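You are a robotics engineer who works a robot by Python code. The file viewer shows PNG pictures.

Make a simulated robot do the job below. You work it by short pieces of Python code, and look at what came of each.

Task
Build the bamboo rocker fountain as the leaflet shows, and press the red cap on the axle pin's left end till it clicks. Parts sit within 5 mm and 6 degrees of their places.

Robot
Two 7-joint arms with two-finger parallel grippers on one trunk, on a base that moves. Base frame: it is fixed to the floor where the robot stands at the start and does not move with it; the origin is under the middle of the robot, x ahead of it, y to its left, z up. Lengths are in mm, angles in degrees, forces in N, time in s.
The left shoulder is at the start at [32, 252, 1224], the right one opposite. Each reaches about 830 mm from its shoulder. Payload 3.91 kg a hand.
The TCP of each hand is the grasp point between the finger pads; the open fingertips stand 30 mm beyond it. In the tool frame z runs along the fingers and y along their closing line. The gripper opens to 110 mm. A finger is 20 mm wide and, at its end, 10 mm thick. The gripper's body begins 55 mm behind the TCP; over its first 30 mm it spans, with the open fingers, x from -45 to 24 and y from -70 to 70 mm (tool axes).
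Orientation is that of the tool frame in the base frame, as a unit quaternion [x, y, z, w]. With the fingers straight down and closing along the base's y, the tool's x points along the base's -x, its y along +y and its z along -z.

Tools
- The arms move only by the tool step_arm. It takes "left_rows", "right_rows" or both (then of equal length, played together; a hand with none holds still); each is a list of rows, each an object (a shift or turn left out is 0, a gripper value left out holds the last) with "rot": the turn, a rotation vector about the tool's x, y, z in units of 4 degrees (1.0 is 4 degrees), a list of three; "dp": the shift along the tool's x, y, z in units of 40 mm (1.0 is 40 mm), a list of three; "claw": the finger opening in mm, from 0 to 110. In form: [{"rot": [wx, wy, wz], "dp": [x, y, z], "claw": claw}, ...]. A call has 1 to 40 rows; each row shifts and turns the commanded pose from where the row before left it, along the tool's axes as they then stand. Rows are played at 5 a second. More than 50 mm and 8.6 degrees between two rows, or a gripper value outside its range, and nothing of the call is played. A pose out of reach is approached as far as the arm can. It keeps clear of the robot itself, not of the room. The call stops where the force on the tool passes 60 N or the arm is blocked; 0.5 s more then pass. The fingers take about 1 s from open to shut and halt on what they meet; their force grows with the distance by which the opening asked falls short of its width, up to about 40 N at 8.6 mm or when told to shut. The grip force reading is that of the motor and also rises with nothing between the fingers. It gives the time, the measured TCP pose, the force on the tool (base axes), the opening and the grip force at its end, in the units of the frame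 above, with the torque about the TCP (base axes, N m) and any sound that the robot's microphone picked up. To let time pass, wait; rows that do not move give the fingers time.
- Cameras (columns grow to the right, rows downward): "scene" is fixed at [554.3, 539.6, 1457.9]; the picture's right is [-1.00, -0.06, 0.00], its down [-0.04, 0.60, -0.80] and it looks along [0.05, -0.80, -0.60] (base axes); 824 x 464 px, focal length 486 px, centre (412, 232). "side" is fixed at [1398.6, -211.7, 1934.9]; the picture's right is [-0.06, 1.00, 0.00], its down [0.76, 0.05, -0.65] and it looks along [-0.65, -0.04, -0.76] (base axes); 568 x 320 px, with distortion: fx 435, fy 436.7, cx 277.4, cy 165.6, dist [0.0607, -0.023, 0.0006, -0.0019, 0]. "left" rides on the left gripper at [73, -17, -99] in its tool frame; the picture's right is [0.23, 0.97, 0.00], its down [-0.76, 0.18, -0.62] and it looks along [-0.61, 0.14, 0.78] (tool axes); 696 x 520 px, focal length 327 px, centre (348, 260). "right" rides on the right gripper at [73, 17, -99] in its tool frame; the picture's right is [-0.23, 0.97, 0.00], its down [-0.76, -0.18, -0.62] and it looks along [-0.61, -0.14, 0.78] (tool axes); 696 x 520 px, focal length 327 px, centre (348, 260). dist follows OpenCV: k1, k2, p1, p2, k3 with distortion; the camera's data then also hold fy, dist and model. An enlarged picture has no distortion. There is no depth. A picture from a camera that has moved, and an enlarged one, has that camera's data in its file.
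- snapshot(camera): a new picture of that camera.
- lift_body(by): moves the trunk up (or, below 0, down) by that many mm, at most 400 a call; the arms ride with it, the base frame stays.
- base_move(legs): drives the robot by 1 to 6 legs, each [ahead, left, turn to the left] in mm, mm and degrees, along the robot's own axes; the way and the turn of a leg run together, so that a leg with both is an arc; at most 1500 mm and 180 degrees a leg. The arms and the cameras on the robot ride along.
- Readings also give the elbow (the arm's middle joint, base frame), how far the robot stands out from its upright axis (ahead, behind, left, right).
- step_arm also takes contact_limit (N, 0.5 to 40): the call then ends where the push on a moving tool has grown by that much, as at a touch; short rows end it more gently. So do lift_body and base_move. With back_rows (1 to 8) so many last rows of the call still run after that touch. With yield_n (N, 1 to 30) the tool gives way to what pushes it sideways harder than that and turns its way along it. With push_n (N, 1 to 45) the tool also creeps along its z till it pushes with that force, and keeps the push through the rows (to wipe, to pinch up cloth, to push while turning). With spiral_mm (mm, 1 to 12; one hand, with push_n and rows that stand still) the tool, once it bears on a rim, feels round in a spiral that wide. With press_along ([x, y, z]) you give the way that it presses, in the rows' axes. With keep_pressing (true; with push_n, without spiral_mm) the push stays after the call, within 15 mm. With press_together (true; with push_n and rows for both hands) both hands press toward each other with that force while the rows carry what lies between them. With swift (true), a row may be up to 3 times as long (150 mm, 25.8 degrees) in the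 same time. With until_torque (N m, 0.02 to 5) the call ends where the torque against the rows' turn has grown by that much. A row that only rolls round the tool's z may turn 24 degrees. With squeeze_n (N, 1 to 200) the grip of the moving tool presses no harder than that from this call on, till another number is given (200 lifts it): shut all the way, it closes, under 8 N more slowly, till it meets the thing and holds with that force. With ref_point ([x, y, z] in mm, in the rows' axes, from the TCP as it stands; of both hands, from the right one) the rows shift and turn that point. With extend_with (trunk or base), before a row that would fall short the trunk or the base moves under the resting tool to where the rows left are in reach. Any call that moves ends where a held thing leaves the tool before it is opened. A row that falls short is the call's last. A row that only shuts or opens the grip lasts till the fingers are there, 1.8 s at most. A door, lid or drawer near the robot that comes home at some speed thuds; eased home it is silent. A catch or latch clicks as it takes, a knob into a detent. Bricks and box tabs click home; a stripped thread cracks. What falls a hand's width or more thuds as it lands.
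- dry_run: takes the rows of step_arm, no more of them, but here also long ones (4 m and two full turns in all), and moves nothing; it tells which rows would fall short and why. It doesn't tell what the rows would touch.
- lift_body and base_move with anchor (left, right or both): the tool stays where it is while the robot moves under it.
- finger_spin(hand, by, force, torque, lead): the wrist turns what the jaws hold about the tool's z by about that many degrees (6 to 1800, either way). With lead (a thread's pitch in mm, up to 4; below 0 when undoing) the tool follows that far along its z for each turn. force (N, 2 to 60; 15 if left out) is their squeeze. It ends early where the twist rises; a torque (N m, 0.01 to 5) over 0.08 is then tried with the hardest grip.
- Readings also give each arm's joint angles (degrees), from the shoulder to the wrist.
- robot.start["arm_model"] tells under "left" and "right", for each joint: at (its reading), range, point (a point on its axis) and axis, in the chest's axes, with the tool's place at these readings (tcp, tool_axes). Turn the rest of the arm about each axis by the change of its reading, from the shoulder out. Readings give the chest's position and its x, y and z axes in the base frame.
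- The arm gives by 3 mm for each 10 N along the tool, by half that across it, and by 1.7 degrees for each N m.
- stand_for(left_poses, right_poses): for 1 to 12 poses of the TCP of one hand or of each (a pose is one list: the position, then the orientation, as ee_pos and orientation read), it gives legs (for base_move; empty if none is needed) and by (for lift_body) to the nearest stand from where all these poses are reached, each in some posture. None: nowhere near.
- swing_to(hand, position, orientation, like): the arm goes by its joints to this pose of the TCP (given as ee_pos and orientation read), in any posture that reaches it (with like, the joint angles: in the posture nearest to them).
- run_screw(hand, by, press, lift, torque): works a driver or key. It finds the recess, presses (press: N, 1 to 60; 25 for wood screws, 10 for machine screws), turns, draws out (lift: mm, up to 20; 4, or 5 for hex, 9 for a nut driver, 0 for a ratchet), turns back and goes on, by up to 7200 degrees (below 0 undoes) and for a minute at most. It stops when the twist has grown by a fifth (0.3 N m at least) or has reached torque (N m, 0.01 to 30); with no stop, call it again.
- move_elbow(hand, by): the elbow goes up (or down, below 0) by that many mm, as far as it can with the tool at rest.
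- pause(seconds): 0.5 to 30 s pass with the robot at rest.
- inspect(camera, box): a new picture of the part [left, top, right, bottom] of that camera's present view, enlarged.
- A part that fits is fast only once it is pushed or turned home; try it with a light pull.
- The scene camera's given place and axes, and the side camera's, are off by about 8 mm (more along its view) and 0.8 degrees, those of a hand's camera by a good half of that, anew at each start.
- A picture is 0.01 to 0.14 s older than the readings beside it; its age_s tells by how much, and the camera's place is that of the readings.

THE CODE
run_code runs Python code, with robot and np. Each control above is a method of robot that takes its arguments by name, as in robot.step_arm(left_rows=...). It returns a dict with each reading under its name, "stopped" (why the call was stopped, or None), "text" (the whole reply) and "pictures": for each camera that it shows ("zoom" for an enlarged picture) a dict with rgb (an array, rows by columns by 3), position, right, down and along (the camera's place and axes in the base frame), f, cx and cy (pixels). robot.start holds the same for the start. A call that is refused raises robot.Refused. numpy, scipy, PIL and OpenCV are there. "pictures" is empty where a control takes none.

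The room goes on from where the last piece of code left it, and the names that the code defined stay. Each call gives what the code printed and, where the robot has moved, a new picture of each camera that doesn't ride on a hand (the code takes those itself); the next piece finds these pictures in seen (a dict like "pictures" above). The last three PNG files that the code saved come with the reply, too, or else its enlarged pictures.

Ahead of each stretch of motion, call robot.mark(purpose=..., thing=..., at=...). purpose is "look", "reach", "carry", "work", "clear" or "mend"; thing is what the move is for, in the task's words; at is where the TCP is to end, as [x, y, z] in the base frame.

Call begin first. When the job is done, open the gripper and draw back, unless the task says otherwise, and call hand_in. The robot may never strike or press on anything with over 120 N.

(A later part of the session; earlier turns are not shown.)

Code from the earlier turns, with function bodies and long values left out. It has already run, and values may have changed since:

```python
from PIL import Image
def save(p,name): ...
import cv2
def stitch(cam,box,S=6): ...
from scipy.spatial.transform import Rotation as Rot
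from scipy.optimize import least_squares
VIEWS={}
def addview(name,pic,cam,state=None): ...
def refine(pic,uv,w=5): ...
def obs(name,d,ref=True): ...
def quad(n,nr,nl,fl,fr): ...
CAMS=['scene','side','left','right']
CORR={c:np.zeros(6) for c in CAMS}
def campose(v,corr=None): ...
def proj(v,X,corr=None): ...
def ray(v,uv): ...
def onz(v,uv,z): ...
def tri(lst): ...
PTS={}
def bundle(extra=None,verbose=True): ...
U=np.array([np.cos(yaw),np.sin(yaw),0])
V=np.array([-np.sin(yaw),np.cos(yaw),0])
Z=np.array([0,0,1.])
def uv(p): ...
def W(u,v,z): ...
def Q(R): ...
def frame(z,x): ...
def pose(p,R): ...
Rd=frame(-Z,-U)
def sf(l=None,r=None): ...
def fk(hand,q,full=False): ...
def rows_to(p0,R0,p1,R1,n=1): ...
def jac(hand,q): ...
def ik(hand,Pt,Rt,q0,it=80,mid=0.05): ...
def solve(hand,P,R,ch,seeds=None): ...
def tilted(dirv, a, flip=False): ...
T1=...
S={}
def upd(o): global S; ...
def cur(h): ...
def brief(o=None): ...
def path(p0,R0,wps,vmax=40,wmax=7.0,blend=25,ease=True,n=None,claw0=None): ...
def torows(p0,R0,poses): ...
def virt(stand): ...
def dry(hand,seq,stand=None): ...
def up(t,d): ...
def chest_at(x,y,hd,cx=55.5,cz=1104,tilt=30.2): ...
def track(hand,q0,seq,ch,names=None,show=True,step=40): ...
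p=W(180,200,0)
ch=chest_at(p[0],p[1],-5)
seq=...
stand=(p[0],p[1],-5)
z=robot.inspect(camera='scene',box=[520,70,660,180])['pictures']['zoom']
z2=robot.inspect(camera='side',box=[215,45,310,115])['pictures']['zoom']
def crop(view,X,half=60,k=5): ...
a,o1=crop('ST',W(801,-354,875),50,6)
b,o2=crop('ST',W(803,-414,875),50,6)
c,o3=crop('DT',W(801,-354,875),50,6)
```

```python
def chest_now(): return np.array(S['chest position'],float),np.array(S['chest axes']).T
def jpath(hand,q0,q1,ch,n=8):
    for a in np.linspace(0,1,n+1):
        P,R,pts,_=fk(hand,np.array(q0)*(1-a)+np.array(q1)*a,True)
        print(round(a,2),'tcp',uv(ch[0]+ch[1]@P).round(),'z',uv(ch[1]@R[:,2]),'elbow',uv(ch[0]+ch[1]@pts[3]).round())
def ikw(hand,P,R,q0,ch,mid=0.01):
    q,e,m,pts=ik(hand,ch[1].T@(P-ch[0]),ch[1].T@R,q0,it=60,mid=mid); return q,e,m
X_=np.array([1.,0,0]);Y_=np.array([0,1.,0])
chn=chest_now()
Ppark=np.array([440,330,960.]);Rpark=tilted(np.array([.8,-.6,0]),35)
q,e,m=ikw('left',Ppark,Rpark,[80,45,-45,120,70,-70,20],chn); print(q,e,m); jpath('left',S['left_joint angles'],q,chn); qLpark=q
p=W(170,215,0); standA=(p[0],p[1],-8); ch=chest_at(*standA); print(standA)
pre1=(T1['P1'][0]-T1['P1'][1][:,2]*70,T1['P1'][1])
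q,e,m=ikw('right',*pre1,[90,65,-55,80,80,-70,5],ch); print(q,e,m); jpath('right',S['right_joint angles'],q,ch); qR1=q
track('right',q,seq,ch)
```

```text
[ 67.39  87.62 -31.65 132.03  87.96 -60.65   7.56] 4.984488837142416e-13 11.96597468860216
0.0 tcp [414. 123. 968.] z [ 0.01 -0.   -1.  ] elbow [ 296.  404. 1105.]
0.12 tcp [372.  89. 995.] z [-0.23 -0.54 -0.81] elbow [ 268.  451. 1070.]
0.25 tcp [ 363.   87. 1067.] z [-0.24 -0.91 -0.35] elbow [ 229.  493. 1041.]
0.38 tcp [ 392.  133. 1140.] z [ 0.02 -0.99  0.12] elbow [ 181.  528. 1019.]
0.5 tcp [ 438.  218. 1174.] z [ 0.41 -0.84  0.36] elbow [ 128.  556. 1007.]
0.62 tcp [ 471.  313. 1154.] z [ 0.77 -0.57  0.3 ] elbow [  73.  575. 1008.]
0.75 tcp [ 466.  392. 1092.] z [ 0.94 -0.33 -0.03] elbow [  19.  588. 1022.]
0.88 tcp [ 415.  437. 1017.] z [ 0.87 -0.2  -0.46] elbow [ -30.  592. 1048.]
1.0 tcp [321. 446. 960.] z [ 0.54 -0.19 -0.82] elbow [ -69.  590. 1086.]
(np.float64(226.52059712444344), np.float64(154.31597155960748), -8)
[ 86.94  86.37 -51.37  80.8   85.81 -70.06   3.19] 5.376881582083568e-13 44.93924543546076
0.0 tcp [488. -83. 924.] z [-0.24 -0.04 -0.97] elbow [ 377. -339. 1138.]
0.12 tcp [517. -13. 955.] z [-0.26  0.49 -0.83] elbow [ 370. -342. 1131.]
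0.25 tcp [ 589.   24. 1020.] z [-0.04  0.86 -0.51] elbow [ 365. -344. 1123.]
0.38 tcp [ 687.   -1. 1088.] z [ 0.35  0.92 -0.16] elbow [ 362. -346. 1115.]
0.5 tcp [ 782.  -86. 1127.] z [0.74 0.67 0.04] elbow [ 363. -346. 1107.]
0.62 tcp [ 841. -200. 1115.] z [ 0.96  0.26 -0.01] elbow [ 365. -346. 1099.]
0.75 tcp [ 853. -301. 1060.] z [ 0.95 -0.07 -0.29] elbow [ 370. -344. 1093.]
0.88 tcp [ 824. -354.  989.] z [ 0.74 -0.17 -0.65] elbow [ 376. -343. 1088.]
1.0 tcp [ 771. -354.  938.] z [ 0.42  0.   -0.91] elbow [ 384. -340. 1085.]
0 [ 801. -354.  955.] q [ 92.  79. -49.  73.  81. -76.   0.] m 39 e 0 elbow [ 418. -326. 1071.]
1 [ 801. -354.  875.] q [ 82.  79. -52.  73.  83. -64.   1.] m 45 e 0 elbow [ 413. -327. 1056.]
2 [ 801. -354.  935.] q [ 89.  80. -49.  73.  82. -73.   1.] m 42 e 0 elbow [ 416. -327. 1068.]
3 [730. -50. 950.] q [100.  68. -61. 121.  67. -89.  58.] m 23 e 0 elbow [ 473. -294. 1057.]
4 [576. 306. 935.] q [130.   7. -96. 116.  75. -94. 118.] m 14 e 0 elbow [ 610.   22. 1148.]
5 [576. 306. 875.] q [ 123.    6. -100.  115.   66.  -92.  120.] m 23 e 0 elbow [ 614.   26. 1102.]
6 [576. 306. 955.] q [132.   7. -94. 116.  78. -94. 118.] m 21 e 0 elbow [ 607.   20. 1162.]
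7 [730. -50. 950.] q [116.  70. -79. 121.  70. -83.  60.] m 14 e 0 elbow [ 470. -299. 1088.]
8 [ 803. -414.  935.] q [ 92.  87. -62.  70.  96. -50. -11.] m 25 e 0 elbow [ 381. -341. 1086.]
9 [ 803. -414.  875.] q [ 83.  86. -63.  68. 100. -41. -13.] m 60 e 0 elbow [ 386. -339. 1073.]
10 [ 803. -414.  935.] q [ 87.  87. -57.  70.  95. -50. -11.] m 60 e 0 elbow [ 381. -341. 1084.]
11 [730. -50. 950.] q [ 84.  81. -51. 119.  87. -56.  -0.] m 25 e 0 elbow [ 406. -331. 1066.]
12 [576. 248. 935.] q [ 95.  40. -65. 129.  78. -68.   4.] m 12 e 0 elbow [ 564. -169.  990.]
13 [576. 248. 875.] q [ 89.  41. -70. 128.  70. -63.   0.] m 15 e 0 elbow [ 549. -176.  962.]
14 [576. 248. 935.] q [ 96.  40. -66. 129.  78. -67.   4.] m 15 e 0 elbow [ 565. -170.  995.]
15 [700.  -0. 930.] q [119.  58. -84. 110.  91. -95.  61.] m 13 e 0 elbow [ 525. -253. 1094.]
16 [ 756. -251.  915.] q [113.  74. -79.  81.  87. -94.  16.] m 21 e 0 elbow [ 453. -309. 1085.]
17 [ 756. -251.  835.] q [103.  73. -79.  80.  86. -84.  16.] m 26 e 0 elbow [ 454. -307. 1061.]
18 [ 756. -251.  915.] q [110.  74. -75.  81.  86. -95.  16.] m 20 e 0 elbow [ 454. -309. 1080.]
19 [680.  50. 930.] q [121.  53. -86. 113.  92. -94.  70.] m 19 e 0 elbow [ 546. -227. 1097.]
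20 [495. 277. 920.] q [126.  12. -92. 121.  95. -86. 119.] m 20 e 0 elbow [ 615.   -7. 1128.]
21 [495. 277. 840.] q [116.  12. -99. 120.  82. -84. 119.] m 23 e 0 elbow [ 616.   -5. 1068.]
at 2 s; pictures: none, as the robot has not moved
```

```python
RP1=tilted(-V,10); RP2=tilted(-V,15); RHR=tilted(U,15)
P1g=W(801.4,-353.7,878);P2g=W(802.7,-413.8,878)
for (u0,v0,hd) in [(170,215,-8),(190,190,-5)]:
    p=W(u0,v0,0); stand=(p[0],p[1],hd); ch=chest_at(*stand); print('--',stand)
    pre1=(P1g+Z*70,RP1)
    q,e,m=ikw('right',*pre1,[100,70,-65,80,-95,70,-90],ch); print(q,e,m); jpath('right',S['right_joint angles'],q,ch,4)
    seq=[(P1g,RP1),(P1g+Z*50,RP1),(W(720,-50,950),RP1),(W(576,306,930),RP1),(W(576,306,878),RP1),(W(576,306,950),RP1),(W(720,-50,950),RP2),(P2g+Z*60,RP2),(P2g,RP2),(P2g+Z*50,RP2),(W(720,-50,950),tilted((U-V)/2**.5,15)),(W(576,248,930),RHR),(W(576,248,878),RHR),(W(576,248,950),RHR),(W(720,-50,950),tilted((U-V)/2**.5,0)),(W(756,-251,830),tilted(-V,0)),(W(720,-50,930),tilted(-V,0)),(W(495,277,900),tilted(-V,0)),(W(495,277,830),tilted(-V,0))]
    track('right',q,seq,ch)
Ppark=np.array([400,400,950.]);Rpark=tilted(np.array([.7071,.7071,0]),0)
track('left',S['left_joint angles'],[(np.array([440,200,965.]),tilted(np.array([.924,.383,0]),0)),(Ppark,Rpark)],chest_now())
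print(dry('left',[(np.array([440,200,965.]),tilted(np.array([.924,.383,0]),0)),(Ppark,Rpark)]))
```

```text
-- (np.float64(226.52059712444344), np.float64(154.31597155960748), -8)
[ 117.34   64.17  -75.52   52.88 -108.33   98.11  -94.16] 2.9867462444249337e-13 16.891821194507855
0.0 tcp [488. -83. 924.] z [-0.24 -0.04 -0.97] elbow [ 377. -339. 1138.]
0.25 tcp [ 604. -153.  920.] z [-0.08  0.08 -0.99] elbow [ 368. -345. 1092.]
0.5 tcp [ 690. -226.  902.] z [-0.   0.1 -1. ] elbow [ 396. -334. 1055.]
0.75 tcp [ 757. -287.  897.] z [ 0.01  0.01 -1.  ] elbow [ 449. -309. 1052.]
1.0 tcp [ 801. -354.  948.] z [ 0.   -0.17 -0.98] elbow [ 499. -277. 1093.]
0 [ 801. -354.  878.] q [ 113.   65.  -84.   53. -102.   88.  -92.] m 22 e 0 elbow [ 496. -279. 1077.]
1 [ 801. -354.  928.] q [ 121.   65.  -87.   53. -102.   93.  -93.] m 22 e 0 elbow [ 496. -279. 1098.]
2 [720. -50. 950.] q [128.  58. -93. 105. -91. 101. -35.] m 14 e 0 elbow [ 522. -253. 1121.]
3 [576. 306. 930.] q [132.   5. -99.  98. -77.  91.  11.] m 15 e 0 elbow [ 606.   35. 1159.]
4 [576. 306. 878.] q [ 127.    4. -102.   98.  -83.   88.   12.] m 26 e 0 elbow [ 610.   39. 1127.]
5 [576. 306. 950.] q [134.   5. -97.  98. -75.  92.  10.] m 23 e 0 elbow [ 603.   34. 1171.]
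6 [720. -50. 950.] q [132.  56. -99. 105. -91. 102. -33.] m 13 e 0 elbow [ 530. -244. 1134.]
7 [ 803. -414.  938.] q [ 124.   62.  -91.   39. -105.   90. -103.] m 13 e 0 elbow [ 511. -266. 1106.]
8 [ 803. -414.  878.] q [ 116.   61.  -91.   39. -103.   83. -102.] m 29 e 0 elbow [ 511. -266. 1081.]
9 [ 803. -414.  928.] q [ 123.   62.  -91.   39. -105.   88. -103.] m 27 e 0 elbow [ 510. -267. 1102.]
10 [720. -50. 950.] q [ 126.   62.  -90.  113. -100.   98.  -76.] m 17 e 0 elbow [ 509. -267. 1111.]
11 [576. 248. 930.] q [131.  19. -97. 122. -96.  87. -67.] m 18 e 0 elbow [ 611.  -46. 1154.]
12 [576. 248. 878.] q [ 126.   18. -102.  122. -104.   85.  -65.] m 22 e 0 elbow [ 615.  -41. 1123.]
13 [576. 248. 950.] q [134.  19. -95. 121. -93.  88. -68.] m 22 e 0 elbow [ 608.  -48. 1167.]
14 [720. -50. 950.] q [125.  63. -88. 104. -86.  95. -84.] m 20 e 0 elbow [ 506. -270. 1110.]
15 [ 756. -251.  830.] q [105.  73. -83.  79. -93.  82. -74.] m 21 e 0 elbow [ 456. -306. 1064.]
16 [720. -50. 930.] q [119.  63. -84. 105. -89.  95. -39.] m 20 e 0 elbow [ 506. -271. 1094.]
17 [495. 277. 900.] q [126.  12. -95. 121. -88.  83.  29.] m 18 e 0 elbow [ 615.   -5. 1124.]
18 [495. 277. 830.] q [ 119.   11. -102.  120.  -98.   80.   29.] m 23 e 0 elbow [ 616.   -1. 1078.]
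-- (np.float64(238.12822943744004), np.float64(124.47869835835337), -5)
[ 112.76   74.5   -71.95   68.61 -105.98  100.23  -86.01] 2.975629197023846e-13 14.768552496884325
0.0 tcp [523. -91. 924.] z [-0.24 -0.05 -0.97] elbow [ 425. -353. 1138.]
0.25 tcp [ 626. -151.  926.] z [-0.1   0.02 -1.  ] elbow [ 414. -359. 1107.]
0.5 tcp [ 703. -220.  921.] z [-0.01  0.02 -1.  ] elbow [ 428. -355. 1078.]
0.75 tcp [ 762. -286.  920.] z [ 0.01 -0.04 -1.  ] elbow [ 460. -341. 1069.]
1.0 tcp [ 801. -354.  948.] z [ 0.   -0.17 -0.98] elbow [ 496. -321. 1088.]
0 [ 801. -354.  878.] q [ 109.   75.  -79.   69. -102.   89.  -84.] m 20 e 0 elbow [ 493. -323. 1076.]
1 [ 801. -354.  928.] q [ 116.   75.  -80.   69. -103.   96.  -85.] m 19 e 0 elbow [ 494. -323. 1091.]
2 [720. -50. 950.] q [127.  62. -91. 112. -90. 102. -28.] m 12 e 0 elbow [ 552. -275. 1116.]
3 [576. 306. 930.] q [132.   4. -98.  99. -76.  91.  16.] m 14 e 0 elbow [ 633.   39. 1160.]
4 [576. 306. 878.] q [ 127.    3. -102.   99.  -82.   87.   17.] m 26 e 0 elbow [ 637.   43. 1127.]
5 [576. 306. 950.] q [134.   4. -97.  99. -74.  92.  16.] m 23 e 0 elbow [ 631.   37. 1172.]
6 [720. -50. 950.] q [133.  59. -98. 112. -90. 103. -26.] m 12 e 0 elbow [ 560. -265. 1131.]
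7 [ 803. -414.  938.] q [ 120.   74.  -85.   59. -108.   94.  -94.] m 11 e 0 elbow [ 498. -320. 1097.]
8 [ 803. -414.  878.] q [ 113.   74.  -86.   59. -105.   86.  -92.] m 25 e 0 elbow [ 498. -320. 1081.]
9 [ 803. -414.  928.] q [ 119.   74.  -84.   59. -108.   93.  -93.] m 22 e 0 elbow [ 498. -320. 1094.]
10 [720. -50. 950.] q [124.  65. -88. 120. -99. 100. -69.] m 15 e 0 elbow [ 541. -287. 1108.]
11 [576. 248. 930.] q [132.  16. -97. 123. -95.  88. -61.] m 15 e 0 elbow [ 643.  -34. 1160.]
12 [576. 248. 878.] q [ 127.   15. -102.  123. -103.   85.  -59.] m 21 e 0 elbow [ 647.  -28. 1128.]
13 [576. 248. 950.] q [135.  16. -95. 123. -92.  88. -62.] m 21 e 0 elbow [ 640.  -36. 1173.]
14 [720. -50. 950.] q [124.  67. -87. 112. -86.  96. -77.] m 17 e 0 elbow [ 533. -293. 1107.]
15 [ 756. -251.  830.] q [101.  80. -80.  90. -93.  81. -68.] m 21 e 0 elbow [ 464. -339. 1070.]
16 [720. -50. 930.] q [116.  67. -81. 113. -89.  96. -32.] m 19 e 0 elbow [ 533. -294. 1088.]
17 [495. 277. 900.] q [126.   9. -95. 122. -87.  83.  35.] m 15 e 0 elbow [ 644.    9. 1125.]
18 [495. 277. 830.] q [ 119.    8. -103.  120.  -98.   80.   35.] m 23 e 0 elbow [ 645.   14. 1079.]
0 [360. 322. 965.] q [130.  48. -91. 119. -81.  93. -86.] m 22 e 0 elbow [ 155.  552. 1135.]
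1 [262. 501. 950.] q [119.  81. -80. 122. -85.  98. -94.] m 17 e 0 elbow [ -29.  596. 1097.]
every row is in reach
at 2 s; pictures: scene, side
```

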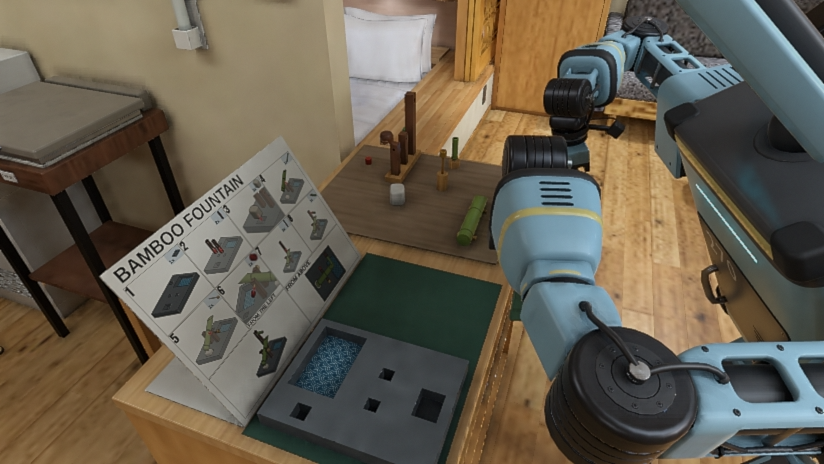

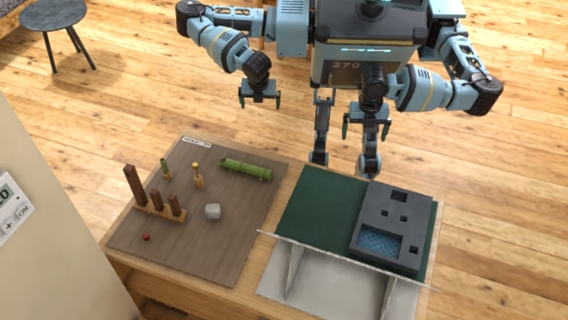

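```python
def drym(seq,stand):
    f=virt(stand); Mm=np.diag([1,-1,1.])
    p0,R0=cur('left'); out=[]
    for w in seq:
        p,R=f(w[0],w[1]); out.append((Mm@p,Mm@R@Mm,None))
    try: return robot.dry_run(left_rows=torows(p0,R0,out))['text']
    except robot.Refused as e: return 'REF '+str(e)
for (u0,v0,hd) in [(170,215,-8),(180,195,-6),(150,190,-6)]:
    p=W(u0,v0,0); stand=(p[0],p[1],hd); print('--',u0,v0,hd)
    print(drym(seq[2:13],stand)); print(drym([seq[2],seq[0]]+seq[14:],stand))
```

```text
-- 170 215 -8
every row is in reach
every row is in reach
-- 180 195 -6
every row is in reach
every row is in reach
-- 150 190 -6
every row is in reach
every row is in reach
at 2 s; pictures: scene, side
```

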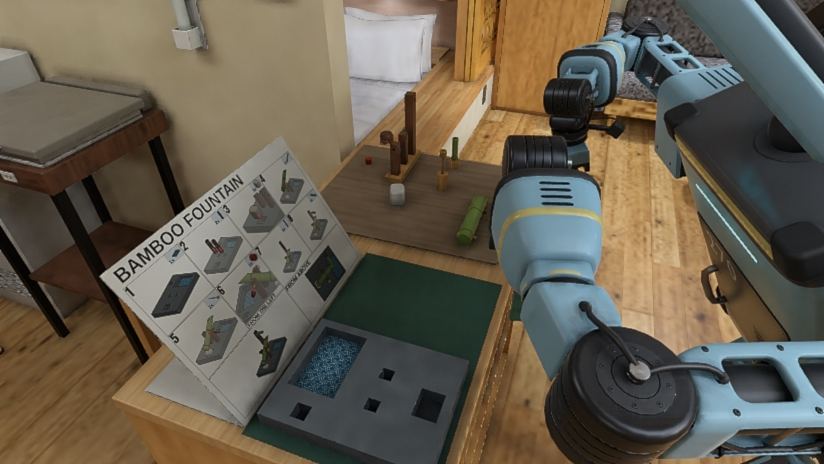

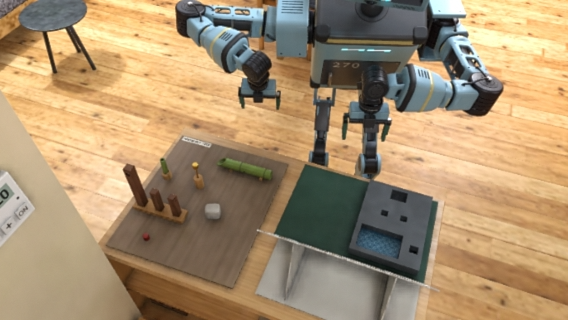

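```python
def mkrows(h,wps,n=None,**kw):
    p0,R0=cur(h); return torows(p0,R0,path(p0,R0,wps,n=n,claw0=(S[h+'_grip_width'] if any(len(w)>2 and w[2] is not None for w in wps) else None),**kw))
def go(left=None,right=None,opts={},check=True,**kw):
    rows={h:mkrows(h,w,**kw) for h,w in (('left',left),('right',right)) if w}
    n=max(len(r) for r in rows.values())
    rows={h+'_rows':mkrows(h,w,n=n,**kw) for h,w in (('left',left),('right',right)) if w}
    for r in rows.values():
        for x in r:
            if 'claw' in x: x['claw']=min(110,max(0,x['claw']))
    if check:
        t=robot.dry_run(**rows)['text']
        if 'fall short' in t: raise Exception(t)
    o=upd(robot.step_arm(**rows,**opts)); return o
def mark(purpose,thing,at): robot.mark(purpose=purpose,thing=thing,at=[round(float(a),1) for a in at])
def drive(stand):
    x,y,hd=S['robot x, y, heading']; d=Rot.from_euler('z',-hd,degrees=True).apply([stand[0]-x,stand[1]-y,0])
    return d[0],d[1],stand[2]-hd
pre1=(P1g+Z*85,RP1)
mark('reach','first short post',pre1[0])
go(left=[(np.array([440,200,965.]),tilted(np.array([.924,.383,0]),0)),(Ppark,Rpark,60)],right=[(np.array([400,-370,985.]),tilted(np.array([.8,-.6,0]),0),55)])
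brief()
p=W(175,200,0); standA=(p[0],p[1],-6)
a,l,t=drive(standA)
# a leg with a turn is an arc: aim the way by half the turn
d=Rot.from_euler('z',-t/2,degrees=True).apply([a,l,0])
o=upd(robot.base_move(legs=[[float(d[0]),float(d[1]),float(t)]])); print(o['text']); print(standA)
```

```text
stopped: None | t 5.1
left uv [258.87 501.79 952.9 ] F [0.29 0.41 0.3 ] w 60.2 g 0.0 q [116.8, 81.8, -77.3, 122.4, -85.2, 98.3, -93.9]
right uv [ 493.94 -234.82  984.8 ] F [ 0.63 -0.01 -0.2 ] w 54.8 g 0.0 q [9.7, 115.4, 23.2, 122.7, -69.1, 77.7, -103.0]
time: 7.4
left_ee_pos: [663.4, 497.5, 951.4]
left_orientation: [-0.337, 0.941, 0.001, -0.002]
left_wrist_force: [-0.4, -0.4, -0.3]
left_ft_torque: [-0.04, -0.01, -0.02]
left_grip_width: 60.2
left_grip_force: 0.1
left_joint angles: [116.8, 81.8, -77.3, 122.5, -85.2, 98.3, -93.7]
left_elbow: [432.3, 699.6, 1096.8]
right_ee_pos: [587.3, -270.7, 983.9]
right_orientation: [0.365, 0.931, 0.005, -0.001]
right_wrist_force: [0.5, 0.7, -0.5]
right_ft_torque: [-0.01, 0.03, -0.02]
right_grip_width: 54.8
right_grip_force: 0.0
right_joint angles: [9.7, 115.3, 23.2, 122.8, -69.1, 77.7, -103.0]
right_elbow: [321.5, -418.0, 1227.9]
trunk travel left (down, up): [-359.0, 156.0]
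robot x, y, heading: [225.7, 141.1, -5.8]
stands out: [454.0, 304.0, 647.0, 627.0]
chest position: [280.6, 134.5, 1104.5]
chest axes: [[0.8598, -0.0888, -0.5029], [0.1025, 0.9947, -0.0003], [0.5003, -0.0513, 0.8644]]
(np.float64(226.80557521073993), np.float64(138.50715163241713), -6)
at 7 s; pictures: scene, side
```

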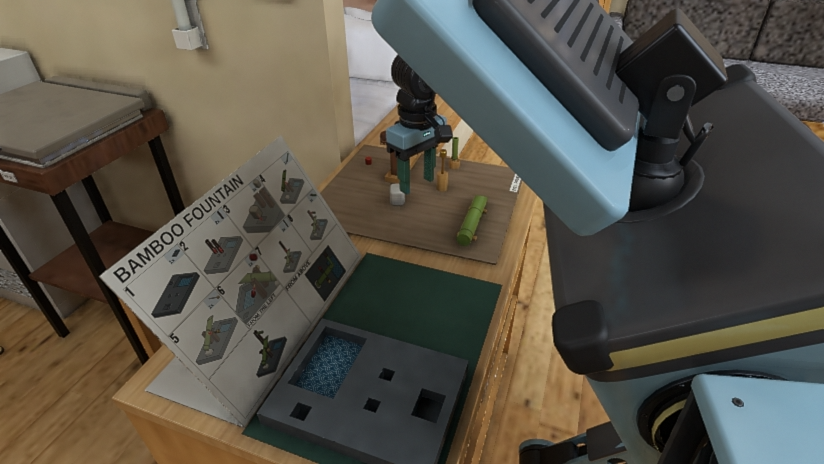

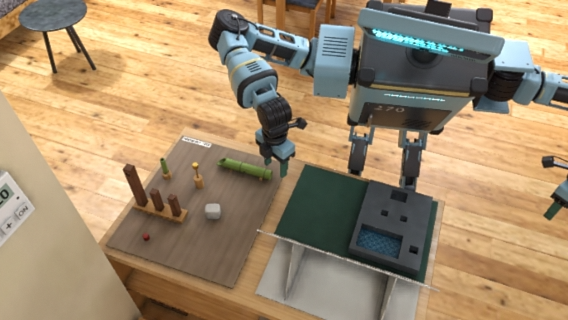

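```python
HB={'left':dict(f=326.6,cx=348,cy=260,shape=(520,696)),'right':dict(f=326.6,cx=348,cy=260,shape=(520,696))}
def stitch(cam,box,S=6):
    if cam in HB: base=HB[cam]; H,Wd=base['shape']
    else: base=robot.start['pictures'][cam]; H,Wd=base['rgb'].shape[:2]
    l,t,r_,b=box
    tw,th=Wd/S,H/S
    out=np.zeros((int((b-t)*S),int((r_-l)*S),3),np.uint8)
    f=base['f']*S; cx=(base['cx']-l)*S; cy=(base['cy']-t)*S
    y=t-1
    while True:
        x=l-1
        while True:
            x0=max(0,min(x,Wd-tw)); y0=max(0,min(y,H-th))
            z=robot.inspect(camera=cam,box=[x0,y0,x0+tw,y0+th])['pictures']['zoom']
            s=f/z['f']
            M=np.array([[s,0,cx-s*z['cx']],[0,s,cy-s*z['cy']]])
            w=cv2.warpAffine(z['rgb'],M,(out.shape[1],out.shape[0]))
            m=cv2.warpAffine(np.full(z['rgb'].shape[:2],255,np.uint8),M,(out.shape[1],out.shape[0]))==255
            out[m]=w[m]
            if x+tw>=r_: break
            x+=tw-5
        if y+th>=b: break
        y+=th-5
    d=dict(z); d.update(rgb=out,f=f,cx=cx,cy=cy)
    return d
def shot(name,cam,box=None,Sz=2):
    if box is None: box=[0,0,696,400]
    pic=stitch(cam,box,Sz); v=addview(name,pic,cam)
    if cam in HB: v['tool']=cur(cam)
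    return v
def show(name,fn=None,pts=None,gain=1.0):
    v=VIEWS[name]; im=np.clip(v['pic']['rgb']*gain,0,255).astype(np.uint8).copy()
    for k,X in (pts or {}).items():
        R,p=campose(v)
        if (X-p)@R[:,2]<=0: continue
        c=proj(v,X)
        if abs(c).max()<5000: cv2.circle(im,(int(round(c[0])),int(round(c[1]))),2,(255,255,0),-1)
    Image.fromarray(im).save(fn or name+'.png')
shot('R1','right'); show('R1',pts=PTS)
q,e,m=ikw('right',*pre1,[115,68,-74,60,-106,98,-90],chest_now()); print(q,e,m); jpath('right',S['right_joint angles'],q,chest_now(),8); qR1=q
```

```text
[ 119.89   69.13  -78.02   59.24 -106.27  100.01  -90.69] 3.8282918885450717e-13 14.98881351236794
0.0 tcp [641. -83. 985.] z [-0.    0.01 -1.  ] elbow [ 432. -305. 1228.]
0.12 tcp [ 674. -157. 1000.] z [ 0.09  0.01 -1.  ] elbow [ 399. -328. 1207.]
0.25 tcp [ 692. -226. 1000.] z [ 0.14  0.02 -0.99] elbow [ 379. -344. 1176.]
0.38 tcp [ 703. -279.  984.] z [ 0.15  0.03 -0.99] elbow [ 374. -352. 1141.]
0.5 tcp [ 715. -315.  960.] z [ 0.14  0.03 -0.99] elbow [ 383. -353. 1109.]
0.62 tcp [ 731. -334.  938.] z [ 0.11  0.03 -0.99] elbow [ 405. -346. 1085.]
0.75 tcp [ 754. -342.  926.] z [ 0.07  0.   -1.  ] elbow [ 435. -334. 1074.]
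0.88 tcp [ 779. -346.  932.] z [ 0.03 -0.07 -1.  ] elbow [ 468. -317. 1079.]
1.0 tcp [ 801. -354.  963.] z [-0.   -0.17 -0.98] elbow [ 498. -297. 1100.]
at 7 s; pictures: R1.png
```

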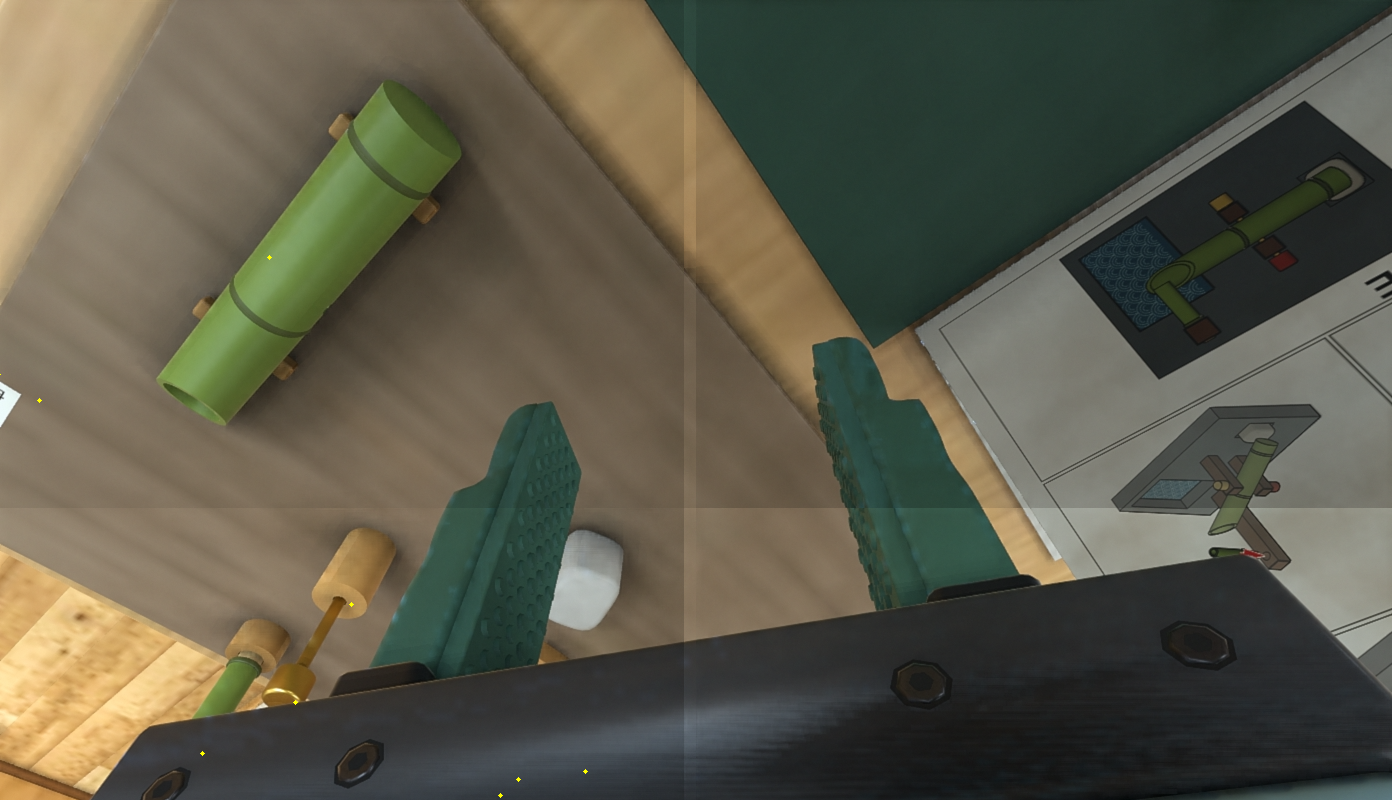

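```python
obs('R1',{'Lb_fl':(21,394),'M_fr':(873,348)}); obs('ST',{'M_fr':(100,1035)}); obs('R1',{'pinhold':(340,600),'pin_top':(288,692)},ref=False)
pre1=(W(798,-345,985),RP1)
q,e,m=ikw('right',*pre1,qR1,chest_now()); print(q,e,m)
mark('reach','first short post',pre1[0])
o=upd(robot.swing_to(hand='right',position=[float(a) for a in pre1[0]],orientation=[float(a) for a in Q(RP1)],like=[float(a) for a in q])); brief()
shot('R2','right'); show('R2',pts=PTS)
```

```text
[ 124.33   69.4   -80.76   61.23 -105.31  102.51  -89.26] 1.829076544140177e-13 12.490832090479856
stopped: None | t 12.1
left uv [484.15 673.11 951.6 ] F [-0.08  0.6   0.3 ] w 60.2 g 0.1 q [110.5, 81.5, -71.9, 122.4, -86.2, 98.5, -93.7]
right uv [ 798.37 -343.13  985.1 ] F [ 0.03 -0.1   0.  ] w 54.8 g 0.0 q [117.7, 68.9, -71.8, 61.2, -108.9, 104.0, -90.0]
at 12 s; pictures: scene, side, R2.png
```

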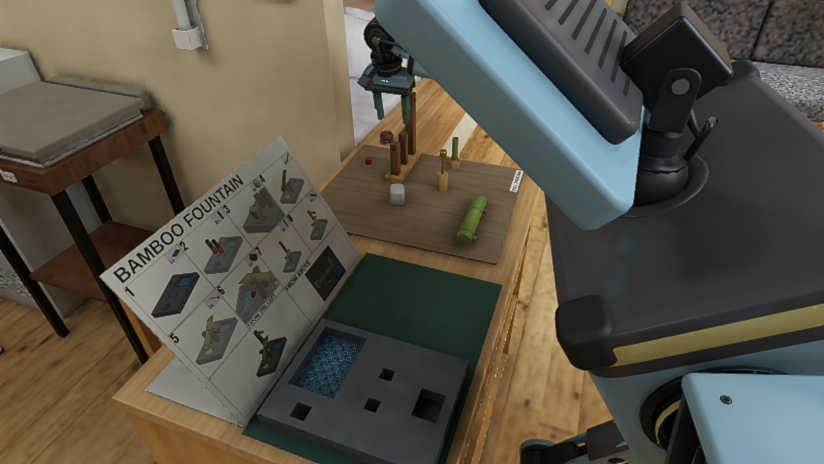

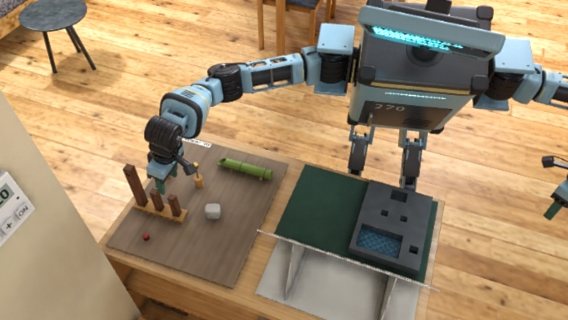

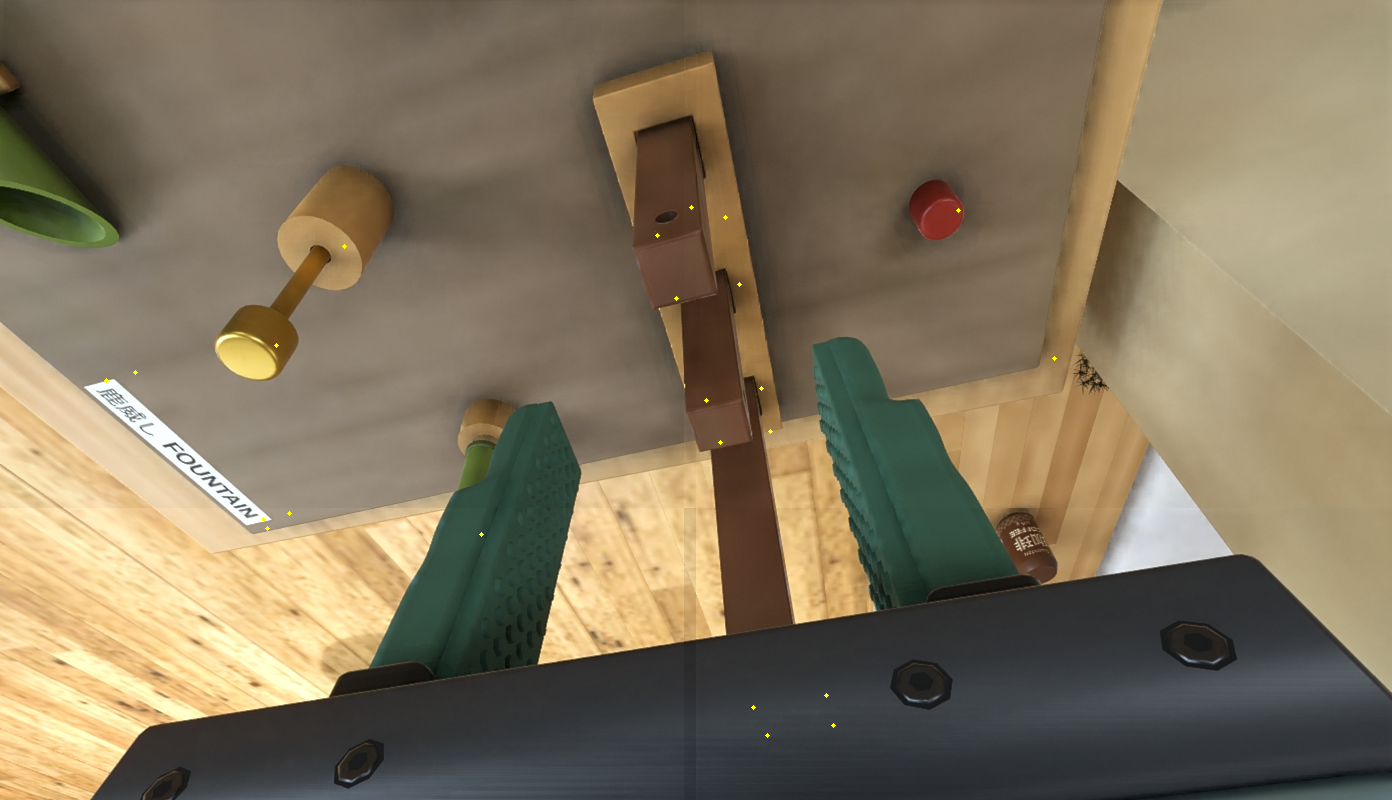

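```python
obs('R2',{**quad('Lb',(251,525),(83,387),(113,379),(271,520)),'T_fr':(1039,367)})
obs('R2',{'pinhold':(319,253),'pin_top':(247,356),'cap_top':(940,217),'P1hole':(666,217),**quad('P1',(653,309),(633,248),(701,229),(717,294)),**quad('P2',(699,451),(686,411),(742,397),(750,441))},ref=False)
VIEWS['L0']['tool']=(np.array(robot.start['left_ee_pos']),Rot.from_quat(robot.start['left_orientation']).as_matrix())
VIEWS['R0']['tool']=(np.array(robot.start['right_ee_pos']),Rot.from_quat(robot.start['right_orientation']).as_matrix())
for n in ['L0','R0','R1','R2']:
    v=VIEWS[n];p,R=v['tool']; print(n,R.T@(v['p']-p),np.degrees(Rot.from_matrix(R.T@v['R']).as_rotvec()))
def look(name,cam,X,half=40,Sz=6):
    b=robot.start['pictures'][cam] if cam not in HB else None
    if cam in HB:
        z=robot.snapshot(camera=cam)['pictures'][cam]; v=addview('_t',z,cam)
    else: v=addview('_t',b,cam)
    c=proj(v,X); del VIEWS['_t']
    hw,hh=(half,half) if np.isscalar(half) else half
    return shot(name,cam,[int(c[0]-hw),int(c[1]-hh),int(c[0]+hw),int(c[1]+hh)],Sz)
p,R=cur('right')
tips={f'{a}{b}':p+R@np.array([a*10,b*27.4,30]) for a in(-1,1) for b in (-1,1)}
look('s1','scene',p,40);look('d1','side',p,40)
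def panel(names,fn,pts=None,k=2,gain=1.0):
    ims=[]
    for n in names:
        v=VIEWS[n]; im=cv2.resize(np.clip(v['pic']['rgb']*gain,0,255).astype(np.uint8),None,fx=k,fy=k,interpolation=cv2.INTER_CUBIC)
        for X in (pts.values() if isinstance(pts,dict) else (pts if pts is not None else [])):
            c=(proj(v,X)+.5)*k-.5
            if abs(c).max()<5000: cv2.circle(im,(int(round(c[0]*16)),int(round(c[1]*16))),24,(255,255,0),-1,cv2.LINE_AA,4)
        ims.append(im)
    H=max(i.shape[0] for i in ims)
    Image.fromarray(np.hstack([np.pad(i,((0,H-i.shape[0]),(0,0),(0,0))) for i in ims])).save(fn)
    print('panel widths',[i.shape[1] for i in ims])
panel(['s1','d1'],'a.png',tips)
```

```text
L0 [ 72.64 -17.55 -98.9 ] [-32.46 -25.81  73.73]
R0 [ 75.6  16.3 -99.6] [-27.36 -34.51  98.71]
R1 [ 73.99  15.96 -98.86] [-27.36 -34.66  98.72]
R2 [ 70.47  15.9  -98.51] [-27.45 -34.54  98.67]
panel widths [960, 960]
at 12 s; pictures: a.png
```

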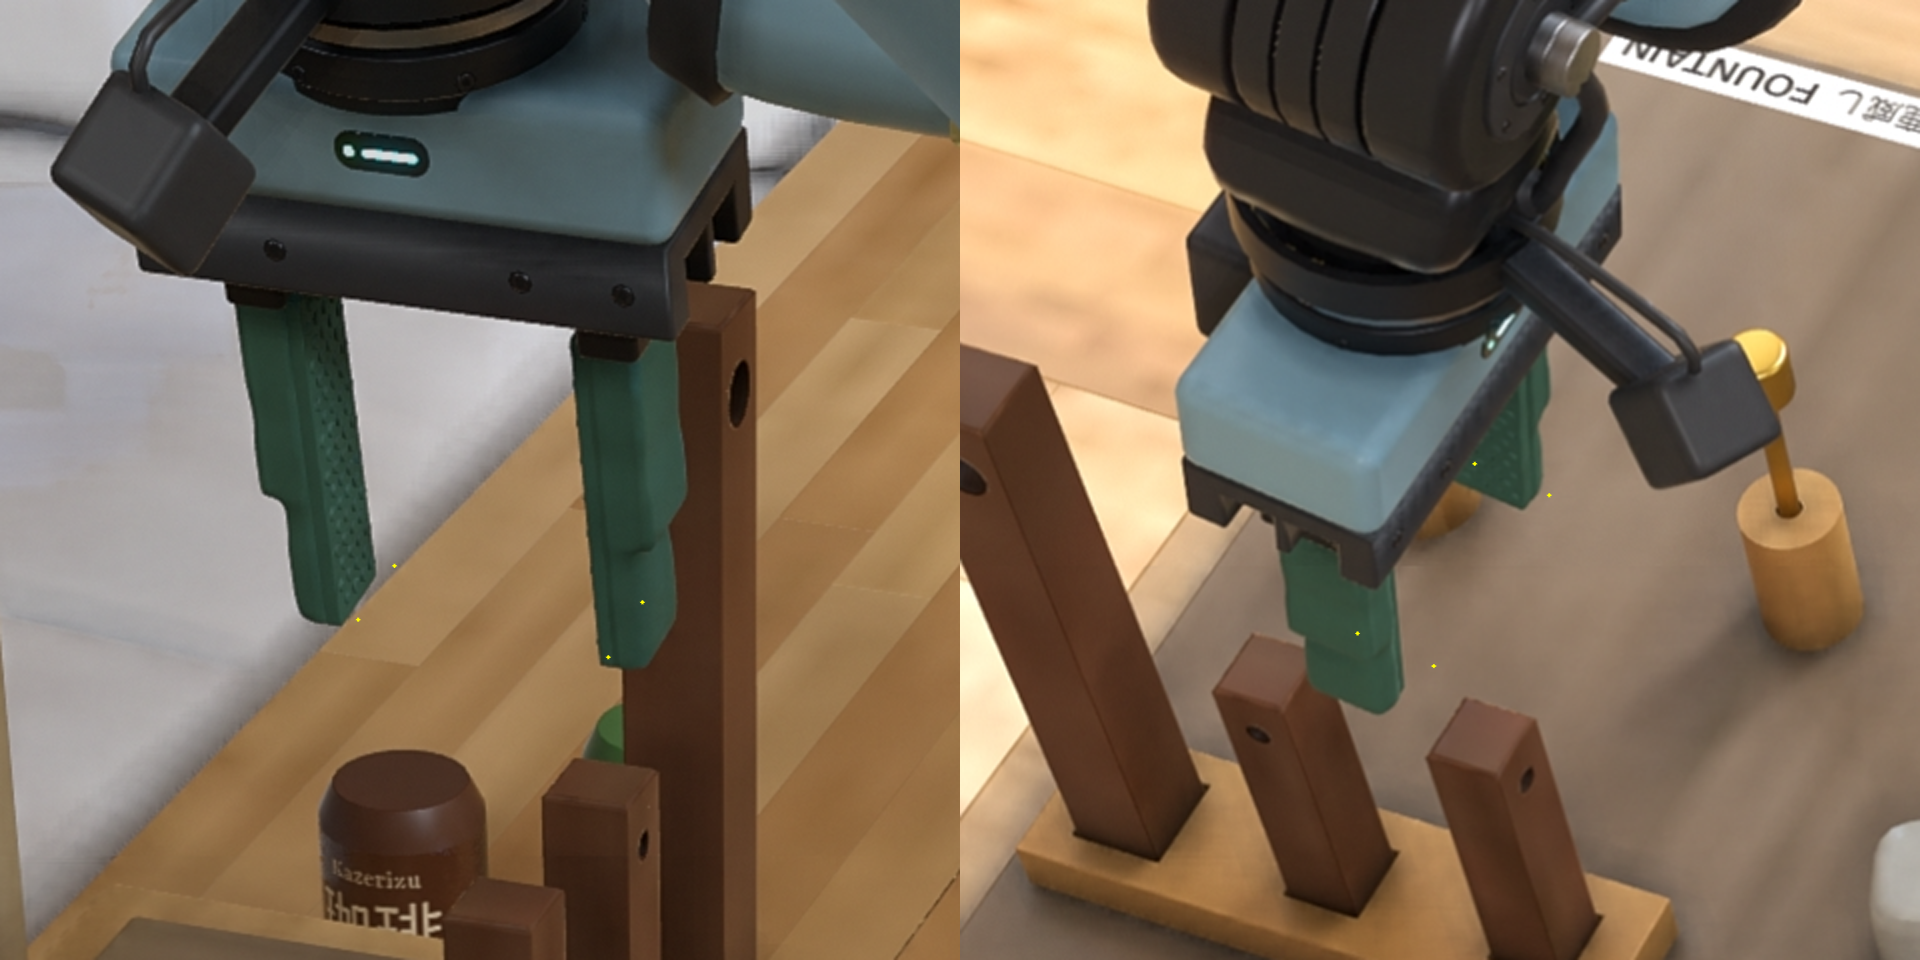

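```python
o=robot.snapshot(camera='right'); print(o.keys(), o['text'])
for h in ['left','right']:
    z=robot.snapshot(camera=h)['pictures'][h]; p,R=cur(h); print(h,R.T@(z['position']-p), z['position'])
    P,RR=fk(h,S[h+'_joint angles']); c=chest_now(); print('fk',c[0]+c[1]@P,'read',p,'cam in fk',(c[1]@RR).T@(z['position']-c[0]-c[1]@P))
print(S['text'])
```

```text
dict_keys(['stopped', 'text', 'taken', 'pictures']) taken
left [ 73.71 -15.6  -99.92] [ 616.7  438.6 1051.7]
fk [662.1  497.48 951.2 ] read [663.3 497.5 951.6] cam in fk [  72.82  -16.18 -100.32]
right [ 70.47  15.9  -98.51] [ 700.2 -488.3 1069.8]
fk [ 658.22 -568.27  984.37] read [ 659.2 -566.2  985.1] cam in fk [ 72.72  16.44 -99.49]
time: 12.1
left_ee_pos: [663.3, 497.5, 951.6]
left_orientation: [-0.337, 0.941, 0.001, -0.002]
left_wrist_force: [0.1, 0.6, 0.3]
left_ft_torque: [0.03, 0.01, 0.01]
left_grip_width: 60.2
left_grip_force: 0.1
left_joint angles: [110.5, 81.5, -71.9, 122.4, -86.2, 98.5, -93.7]
left_elbow: [432.4, 698.7, 1098.4]
right_ee_pos: [659.2, -566.2, 985.1]
right_orientation: [0.802, 0.591, -0.071, 0.051]
right_wrist_force: [0.0, -0.1, 0.0]
right_ft_torque: [-0.01, -0.03, -0.02]
right_grip_width: 54.8
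right_grip_force: 0.0
right_joint angles: [117.7, 68.9, -71.8, 61.2, -108.9, 104.0, -90.0]
right_elbow: [386.1, -430.6, 1103.7]
trunk travel left (down, up): [-359.0, 156.0]
robot x, y, heading: [226.0, 141.2, -5.8]
stands out: [566.0, 303.0, 647.0, 696.0]
chest position: [279.5, 134.2, 1108.6]
chest axes: [[0.8631, -0.089, -0.4972], [0.1026, 0.9947, -0.0001], [0.4946, -0.0509, 0.8676]]
at 12 s; pictures: none, as the robot has not moved
```

```python
MOUNT={}
for h,ns,t in (('left',['L0'],[73,-17,-99]),('right',['R0','R1','R2'],[73,17,-99])):
    MOUNT[h]=(np.array(t,float),Rot.from_matrix([VIEWS[n]['tool'][1].T@VIEWS[n]['R'] for n in ns]).mean().as_matrix())
def toolfromcam(h,p,R):
    Rt=R@MOUNT[h][1].T; return p-Rt@MOUNT[h][0],Rt
def tcp(h):
    z=robot.snapshot(camera=h)['pictures'][h]; v=addview('_t',z,h); del VIEWS['_t']
    return toolfromcam(h,v['p'],v['R'])
def campose(v,corr=None,pv=None):
    c=(corr or CORR)[v['cam']]+(v.get('pv',0) if pv is None else pv)
    R=v['R']@Rot.from_rotvec(np.radians(c[3:])).as_matrix()
    return R,v['p']+v['R']@c[:3]
def proj(v,X,corr=None,pv=None):
    if isinstance(v,str): v=VIEWS[v]
    R,p=campose(v,corr,pv); q=(np.asarray(X,float)-p)@R; pic=v['pic']
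    return np.stack([pic['f']*q[...,0]/q[...,2]+pic['cx'],pic['f']*q[...,1]/q[...,2]+pic['cy']],-1)
FING=[] # (view, hand view giving the tool pose, tool point, uv)
w=27.4
FING+=[('R2','R2',(10,-w,30),(553,402)),('R2','R2',(-10,-w,30),(581,472)),('R2','R2',(10,w,30),(813,346)),('s1','R2',(-10,w,30),(188,286)),('s1','R2',(10,w,30),(171.5,312.5)),('s1','R2',(10,-w,30),(300.5,332.5)),('d1','R2',(10,-w,30),(283,254.5))]
w=55
FING+=[('R0','R0',(10,-w,30),(324,311)),('R0','R0',(-10,-w,30),(379,412)),('R0','R0',(10,w,30),(1095,144)),('R0','R0',(-10,w,30),(1094,272))]
FING+=[('L0','L0',(10,w,30),(1377,682)),('L0','L0',(-10,w,30),(1329,771)),('L0','L0',(10,-w,30),(667,533))]
from scipy.sparse import lil_matrix
def bundle(verbose=True,sp=0.7,sr=0.06):
    names=sorted({k for v in VIEWS.values() for k in v['obs']})
    names=[k for k in names if sum(k in v['obs'] for v in VIEWS.values())>=2]
    X0=[tri([(v,v['obs'][k]) for v in VIEWS.values() if k in v['obs']]) for k in names]
    idx={k:i for i,k in enumerate(names)}
    hv=[n for n,v in VIEWS.items() if v['cam'] in HB and any(k in idx for k in v['obs'])]; o0=24+6*len(hv)
    planar=[[idx[k] for k in names if k.split('_')[0] in g and '_' in k] for g in (('B','S','HR','HL','HT','P'),('T','Lb'),('M',))]
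    def res(x,det=False):
        corr={c:x[6*i:6*i+6] for i,c in enumerate(CAMS)}; X=x[o0:].reshape(-1,3); r=[];D={}
        pv={n:x[24+6*i:30+6*i] for i,n in enumerate(hv)}
        for n,v in VIEWS.items():
            ks=[k for k in v['obs'] if k in idx]
            if not ks: continue
            e=proj(v,X[[idx[k] for k in ks]],corr,pv.get(n,0))-np.array([v['obs'][k] for k in ks])
            D[n]=(ks,e); r.append(e.ravel()/v.get('sig',0.7))
        fe=[]
        for n,hn,tp,c in FING:
            hvw=VIEWS[hn]; a=pv.get(hn,np.zeros(6))
            p,R=toolfromcam(hvw['cam'],hvw['p']+hvw['R']@a[:3],hvw['R']@Rot.from_rotvec(np.radians(a[3:])).as_matrix())
            Xw=p+R@np.array(tp); v=VIEWS[n]
            e=(proj(v,Xw,corr,pv.get(n,0))-c)*((Xw-v['p'])@v['R'][:,2])/v['pic']['f']; fe.append(e); r.append(e/0.8)
        for c in CAMS:
            r.append(corr[c]/(np.array([5,5,8,.5,.5,.5])*(1 if c in('scene','side') else .55)))
        for n in hv: r.append(pv[n]/np.array([sp]*3+[sr]*3))
        for g in planar:
            if g: r.append((X[g,2]-X[g,2].mean())/0.2)
        return (D,fe) if det else np.concatenate(r)
    x0=np.concatenate([CORR[c] for c in CAMS]+[VIEWS[n].get('pv',np.zeros(6)) for n in hv]+X0)
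    s=least_squares(res,x0,loss='soft_l1',f_scale=2,x_scale='jac',max_nfev=40)
    for i,c in enumerate(CAMS): CORR[c]=s.x[6*i:6*i+6]
    for i,n in enumerate(hv): VIEWS[n]['pv']=s.x[24+6*i:30+6*i]
    for k,i in idx.items(): PTS[k]=s.x[o0+3*i:o0+3+3*i]
    if verbose:
        for c in CAMS: print(c,CORR[c])
        D,fe=res(s.x,True)
        for n,(ks,e) in D.items():
            m=np.linalg.norm(e,axis=1); print(n,'rms',round(float(np.sqrt((m**2).mean())),2),'worst',ks[m.argmax()],round(float(m.max()),1),VIEWS[n].get('pv',''))
        print('finger mm',np.array(fe).round(1).tolist())
def report():
    print('yaw',np.degrees(np.arctan2(*(PTS['B_fr']-PTS['B_nr'])[[1,0]])),'len',np.linalg.norm(PTS['B_fr']-PTS['B_nr']),np.linalg.norm(PTS['B_fr']-PTS['B_fl']))
    for g in ['HR','HL','HT','S','P1','P2','PT']:
        q=np.array([uv(PTS[g+'_'+k]) for k in ['nr','nl','fl','fr']]); print(g,q.mean(0),'du %.2f dv %.2f yaw %.2f'%((q[2,0]+q[3,0]-q[0,0]-q[1,0])/2,(q[1,1]+q[2,1]-q[0,1]-q[3,1])/2,np.degrees(np.arctan2(q[2,1]+q[3,1]-q[0,1]-q[1,1],q[2,0]+q[3,0]-q[0,0]-q[1,0]))))
    for k in ['M_nr','T_nl','cap_top','pin_top','pinhold','spout_top','rhole_n','P1hole']: print(k,uv(PTS[k]))
bundle();report();print('tcp',uv(tcp('right')[0]))
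```

```text
scene [ 0.05 -2.94  3.41 -0.34  0.55  0.88]
side [-0.34 -0.3   9.23 -0.29 -0.24  0.11]
left [ 2.45 -3.75 -8.05 -0.16  0.01  0.2 ]
right [ 0.64  0.59  4.96 -0.3   0.38  0.25]
SB rms 0.25 worst B_fr 0.7 
ST rms 0.56 worst P2_fr 1.1 
DB rms 0.43 worst B_fr 1.2 
DT rms 0.96 worst T_nr 2.2 
L0 rms 0.34 worst B_nr 0.7 [ 0.08 -0.1  -0.43 -0.01 -0.    0.01]
R0 rms 0.95 worst T_nr 1.6 [ 0.1   0.   -0.05  0.02 -0.06  0.  ]
R1 rms 3.67 worst pin_top 7.2 [-0.02  1.34 -0.33 -0.08  0.04  0.01]
R2 rms 1.18 worst Lb_nr 4.0 [-0.19 -1.84  0.43  0.04  0.03  0.  ]
finger mm [[0.1, -0.5], [0.8, 0.6], [-1.0, -0.4], [0.9, -0.5], [0.2, -0.3], [-1.2, -0.7], [0.0, 0.7], [-0.2, -0.4], [0.5, 0.4], [-0.4, -0.4], [-0.5, 0.1], [-0.1, -0.6], [-0.4, 0.4], [0.7, 0.1]]
yaw -17.56415129413509 len 269.31584975912756 199.59294374680042
HR [573.63 246.85 809.89] du 20.37 dv 20.43 yaw -0.18
HL [573.64 304.74 809.93] du 20.30 dv 20.39 yaw -0.26
HT [668.75 350.57 809.95] du 24.35 dv 24.48 yaw -0.23
S [493.79 276.   809.89] du 38.76 dv 49.10 yaw -0.17
P1 [ 796.04 -351.13  888.79] du 19.33 dv 20.10 yaw 0.57
P2 [ 797.07 -410.66  888.82] du 19.23 dv 20.43 yaw 2.16
PT [ 798.11 -470.94  974.67] du 23.40 dv 24.67 yaw 2.03
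M_nr [446.81 -50.52 779.16]
T_nl [ 472.34 -103.3   784.37]
cap_top [ 897.21 -399.35  801.97]
pin_top [ 666.09 -343.48  893.76]
pinhold [ 666.17 -343.76  830.32]
spout_top [ 668.57 -463.82  871.2 ]
rhole_n [ 538.61 -225.95  802.92]
P1hole [ 795.93 -341.31  875.5 ]
tcp [ 797.39 -345.76  985.09]
at 12 s; pictures: none, as the robot has not moved
```

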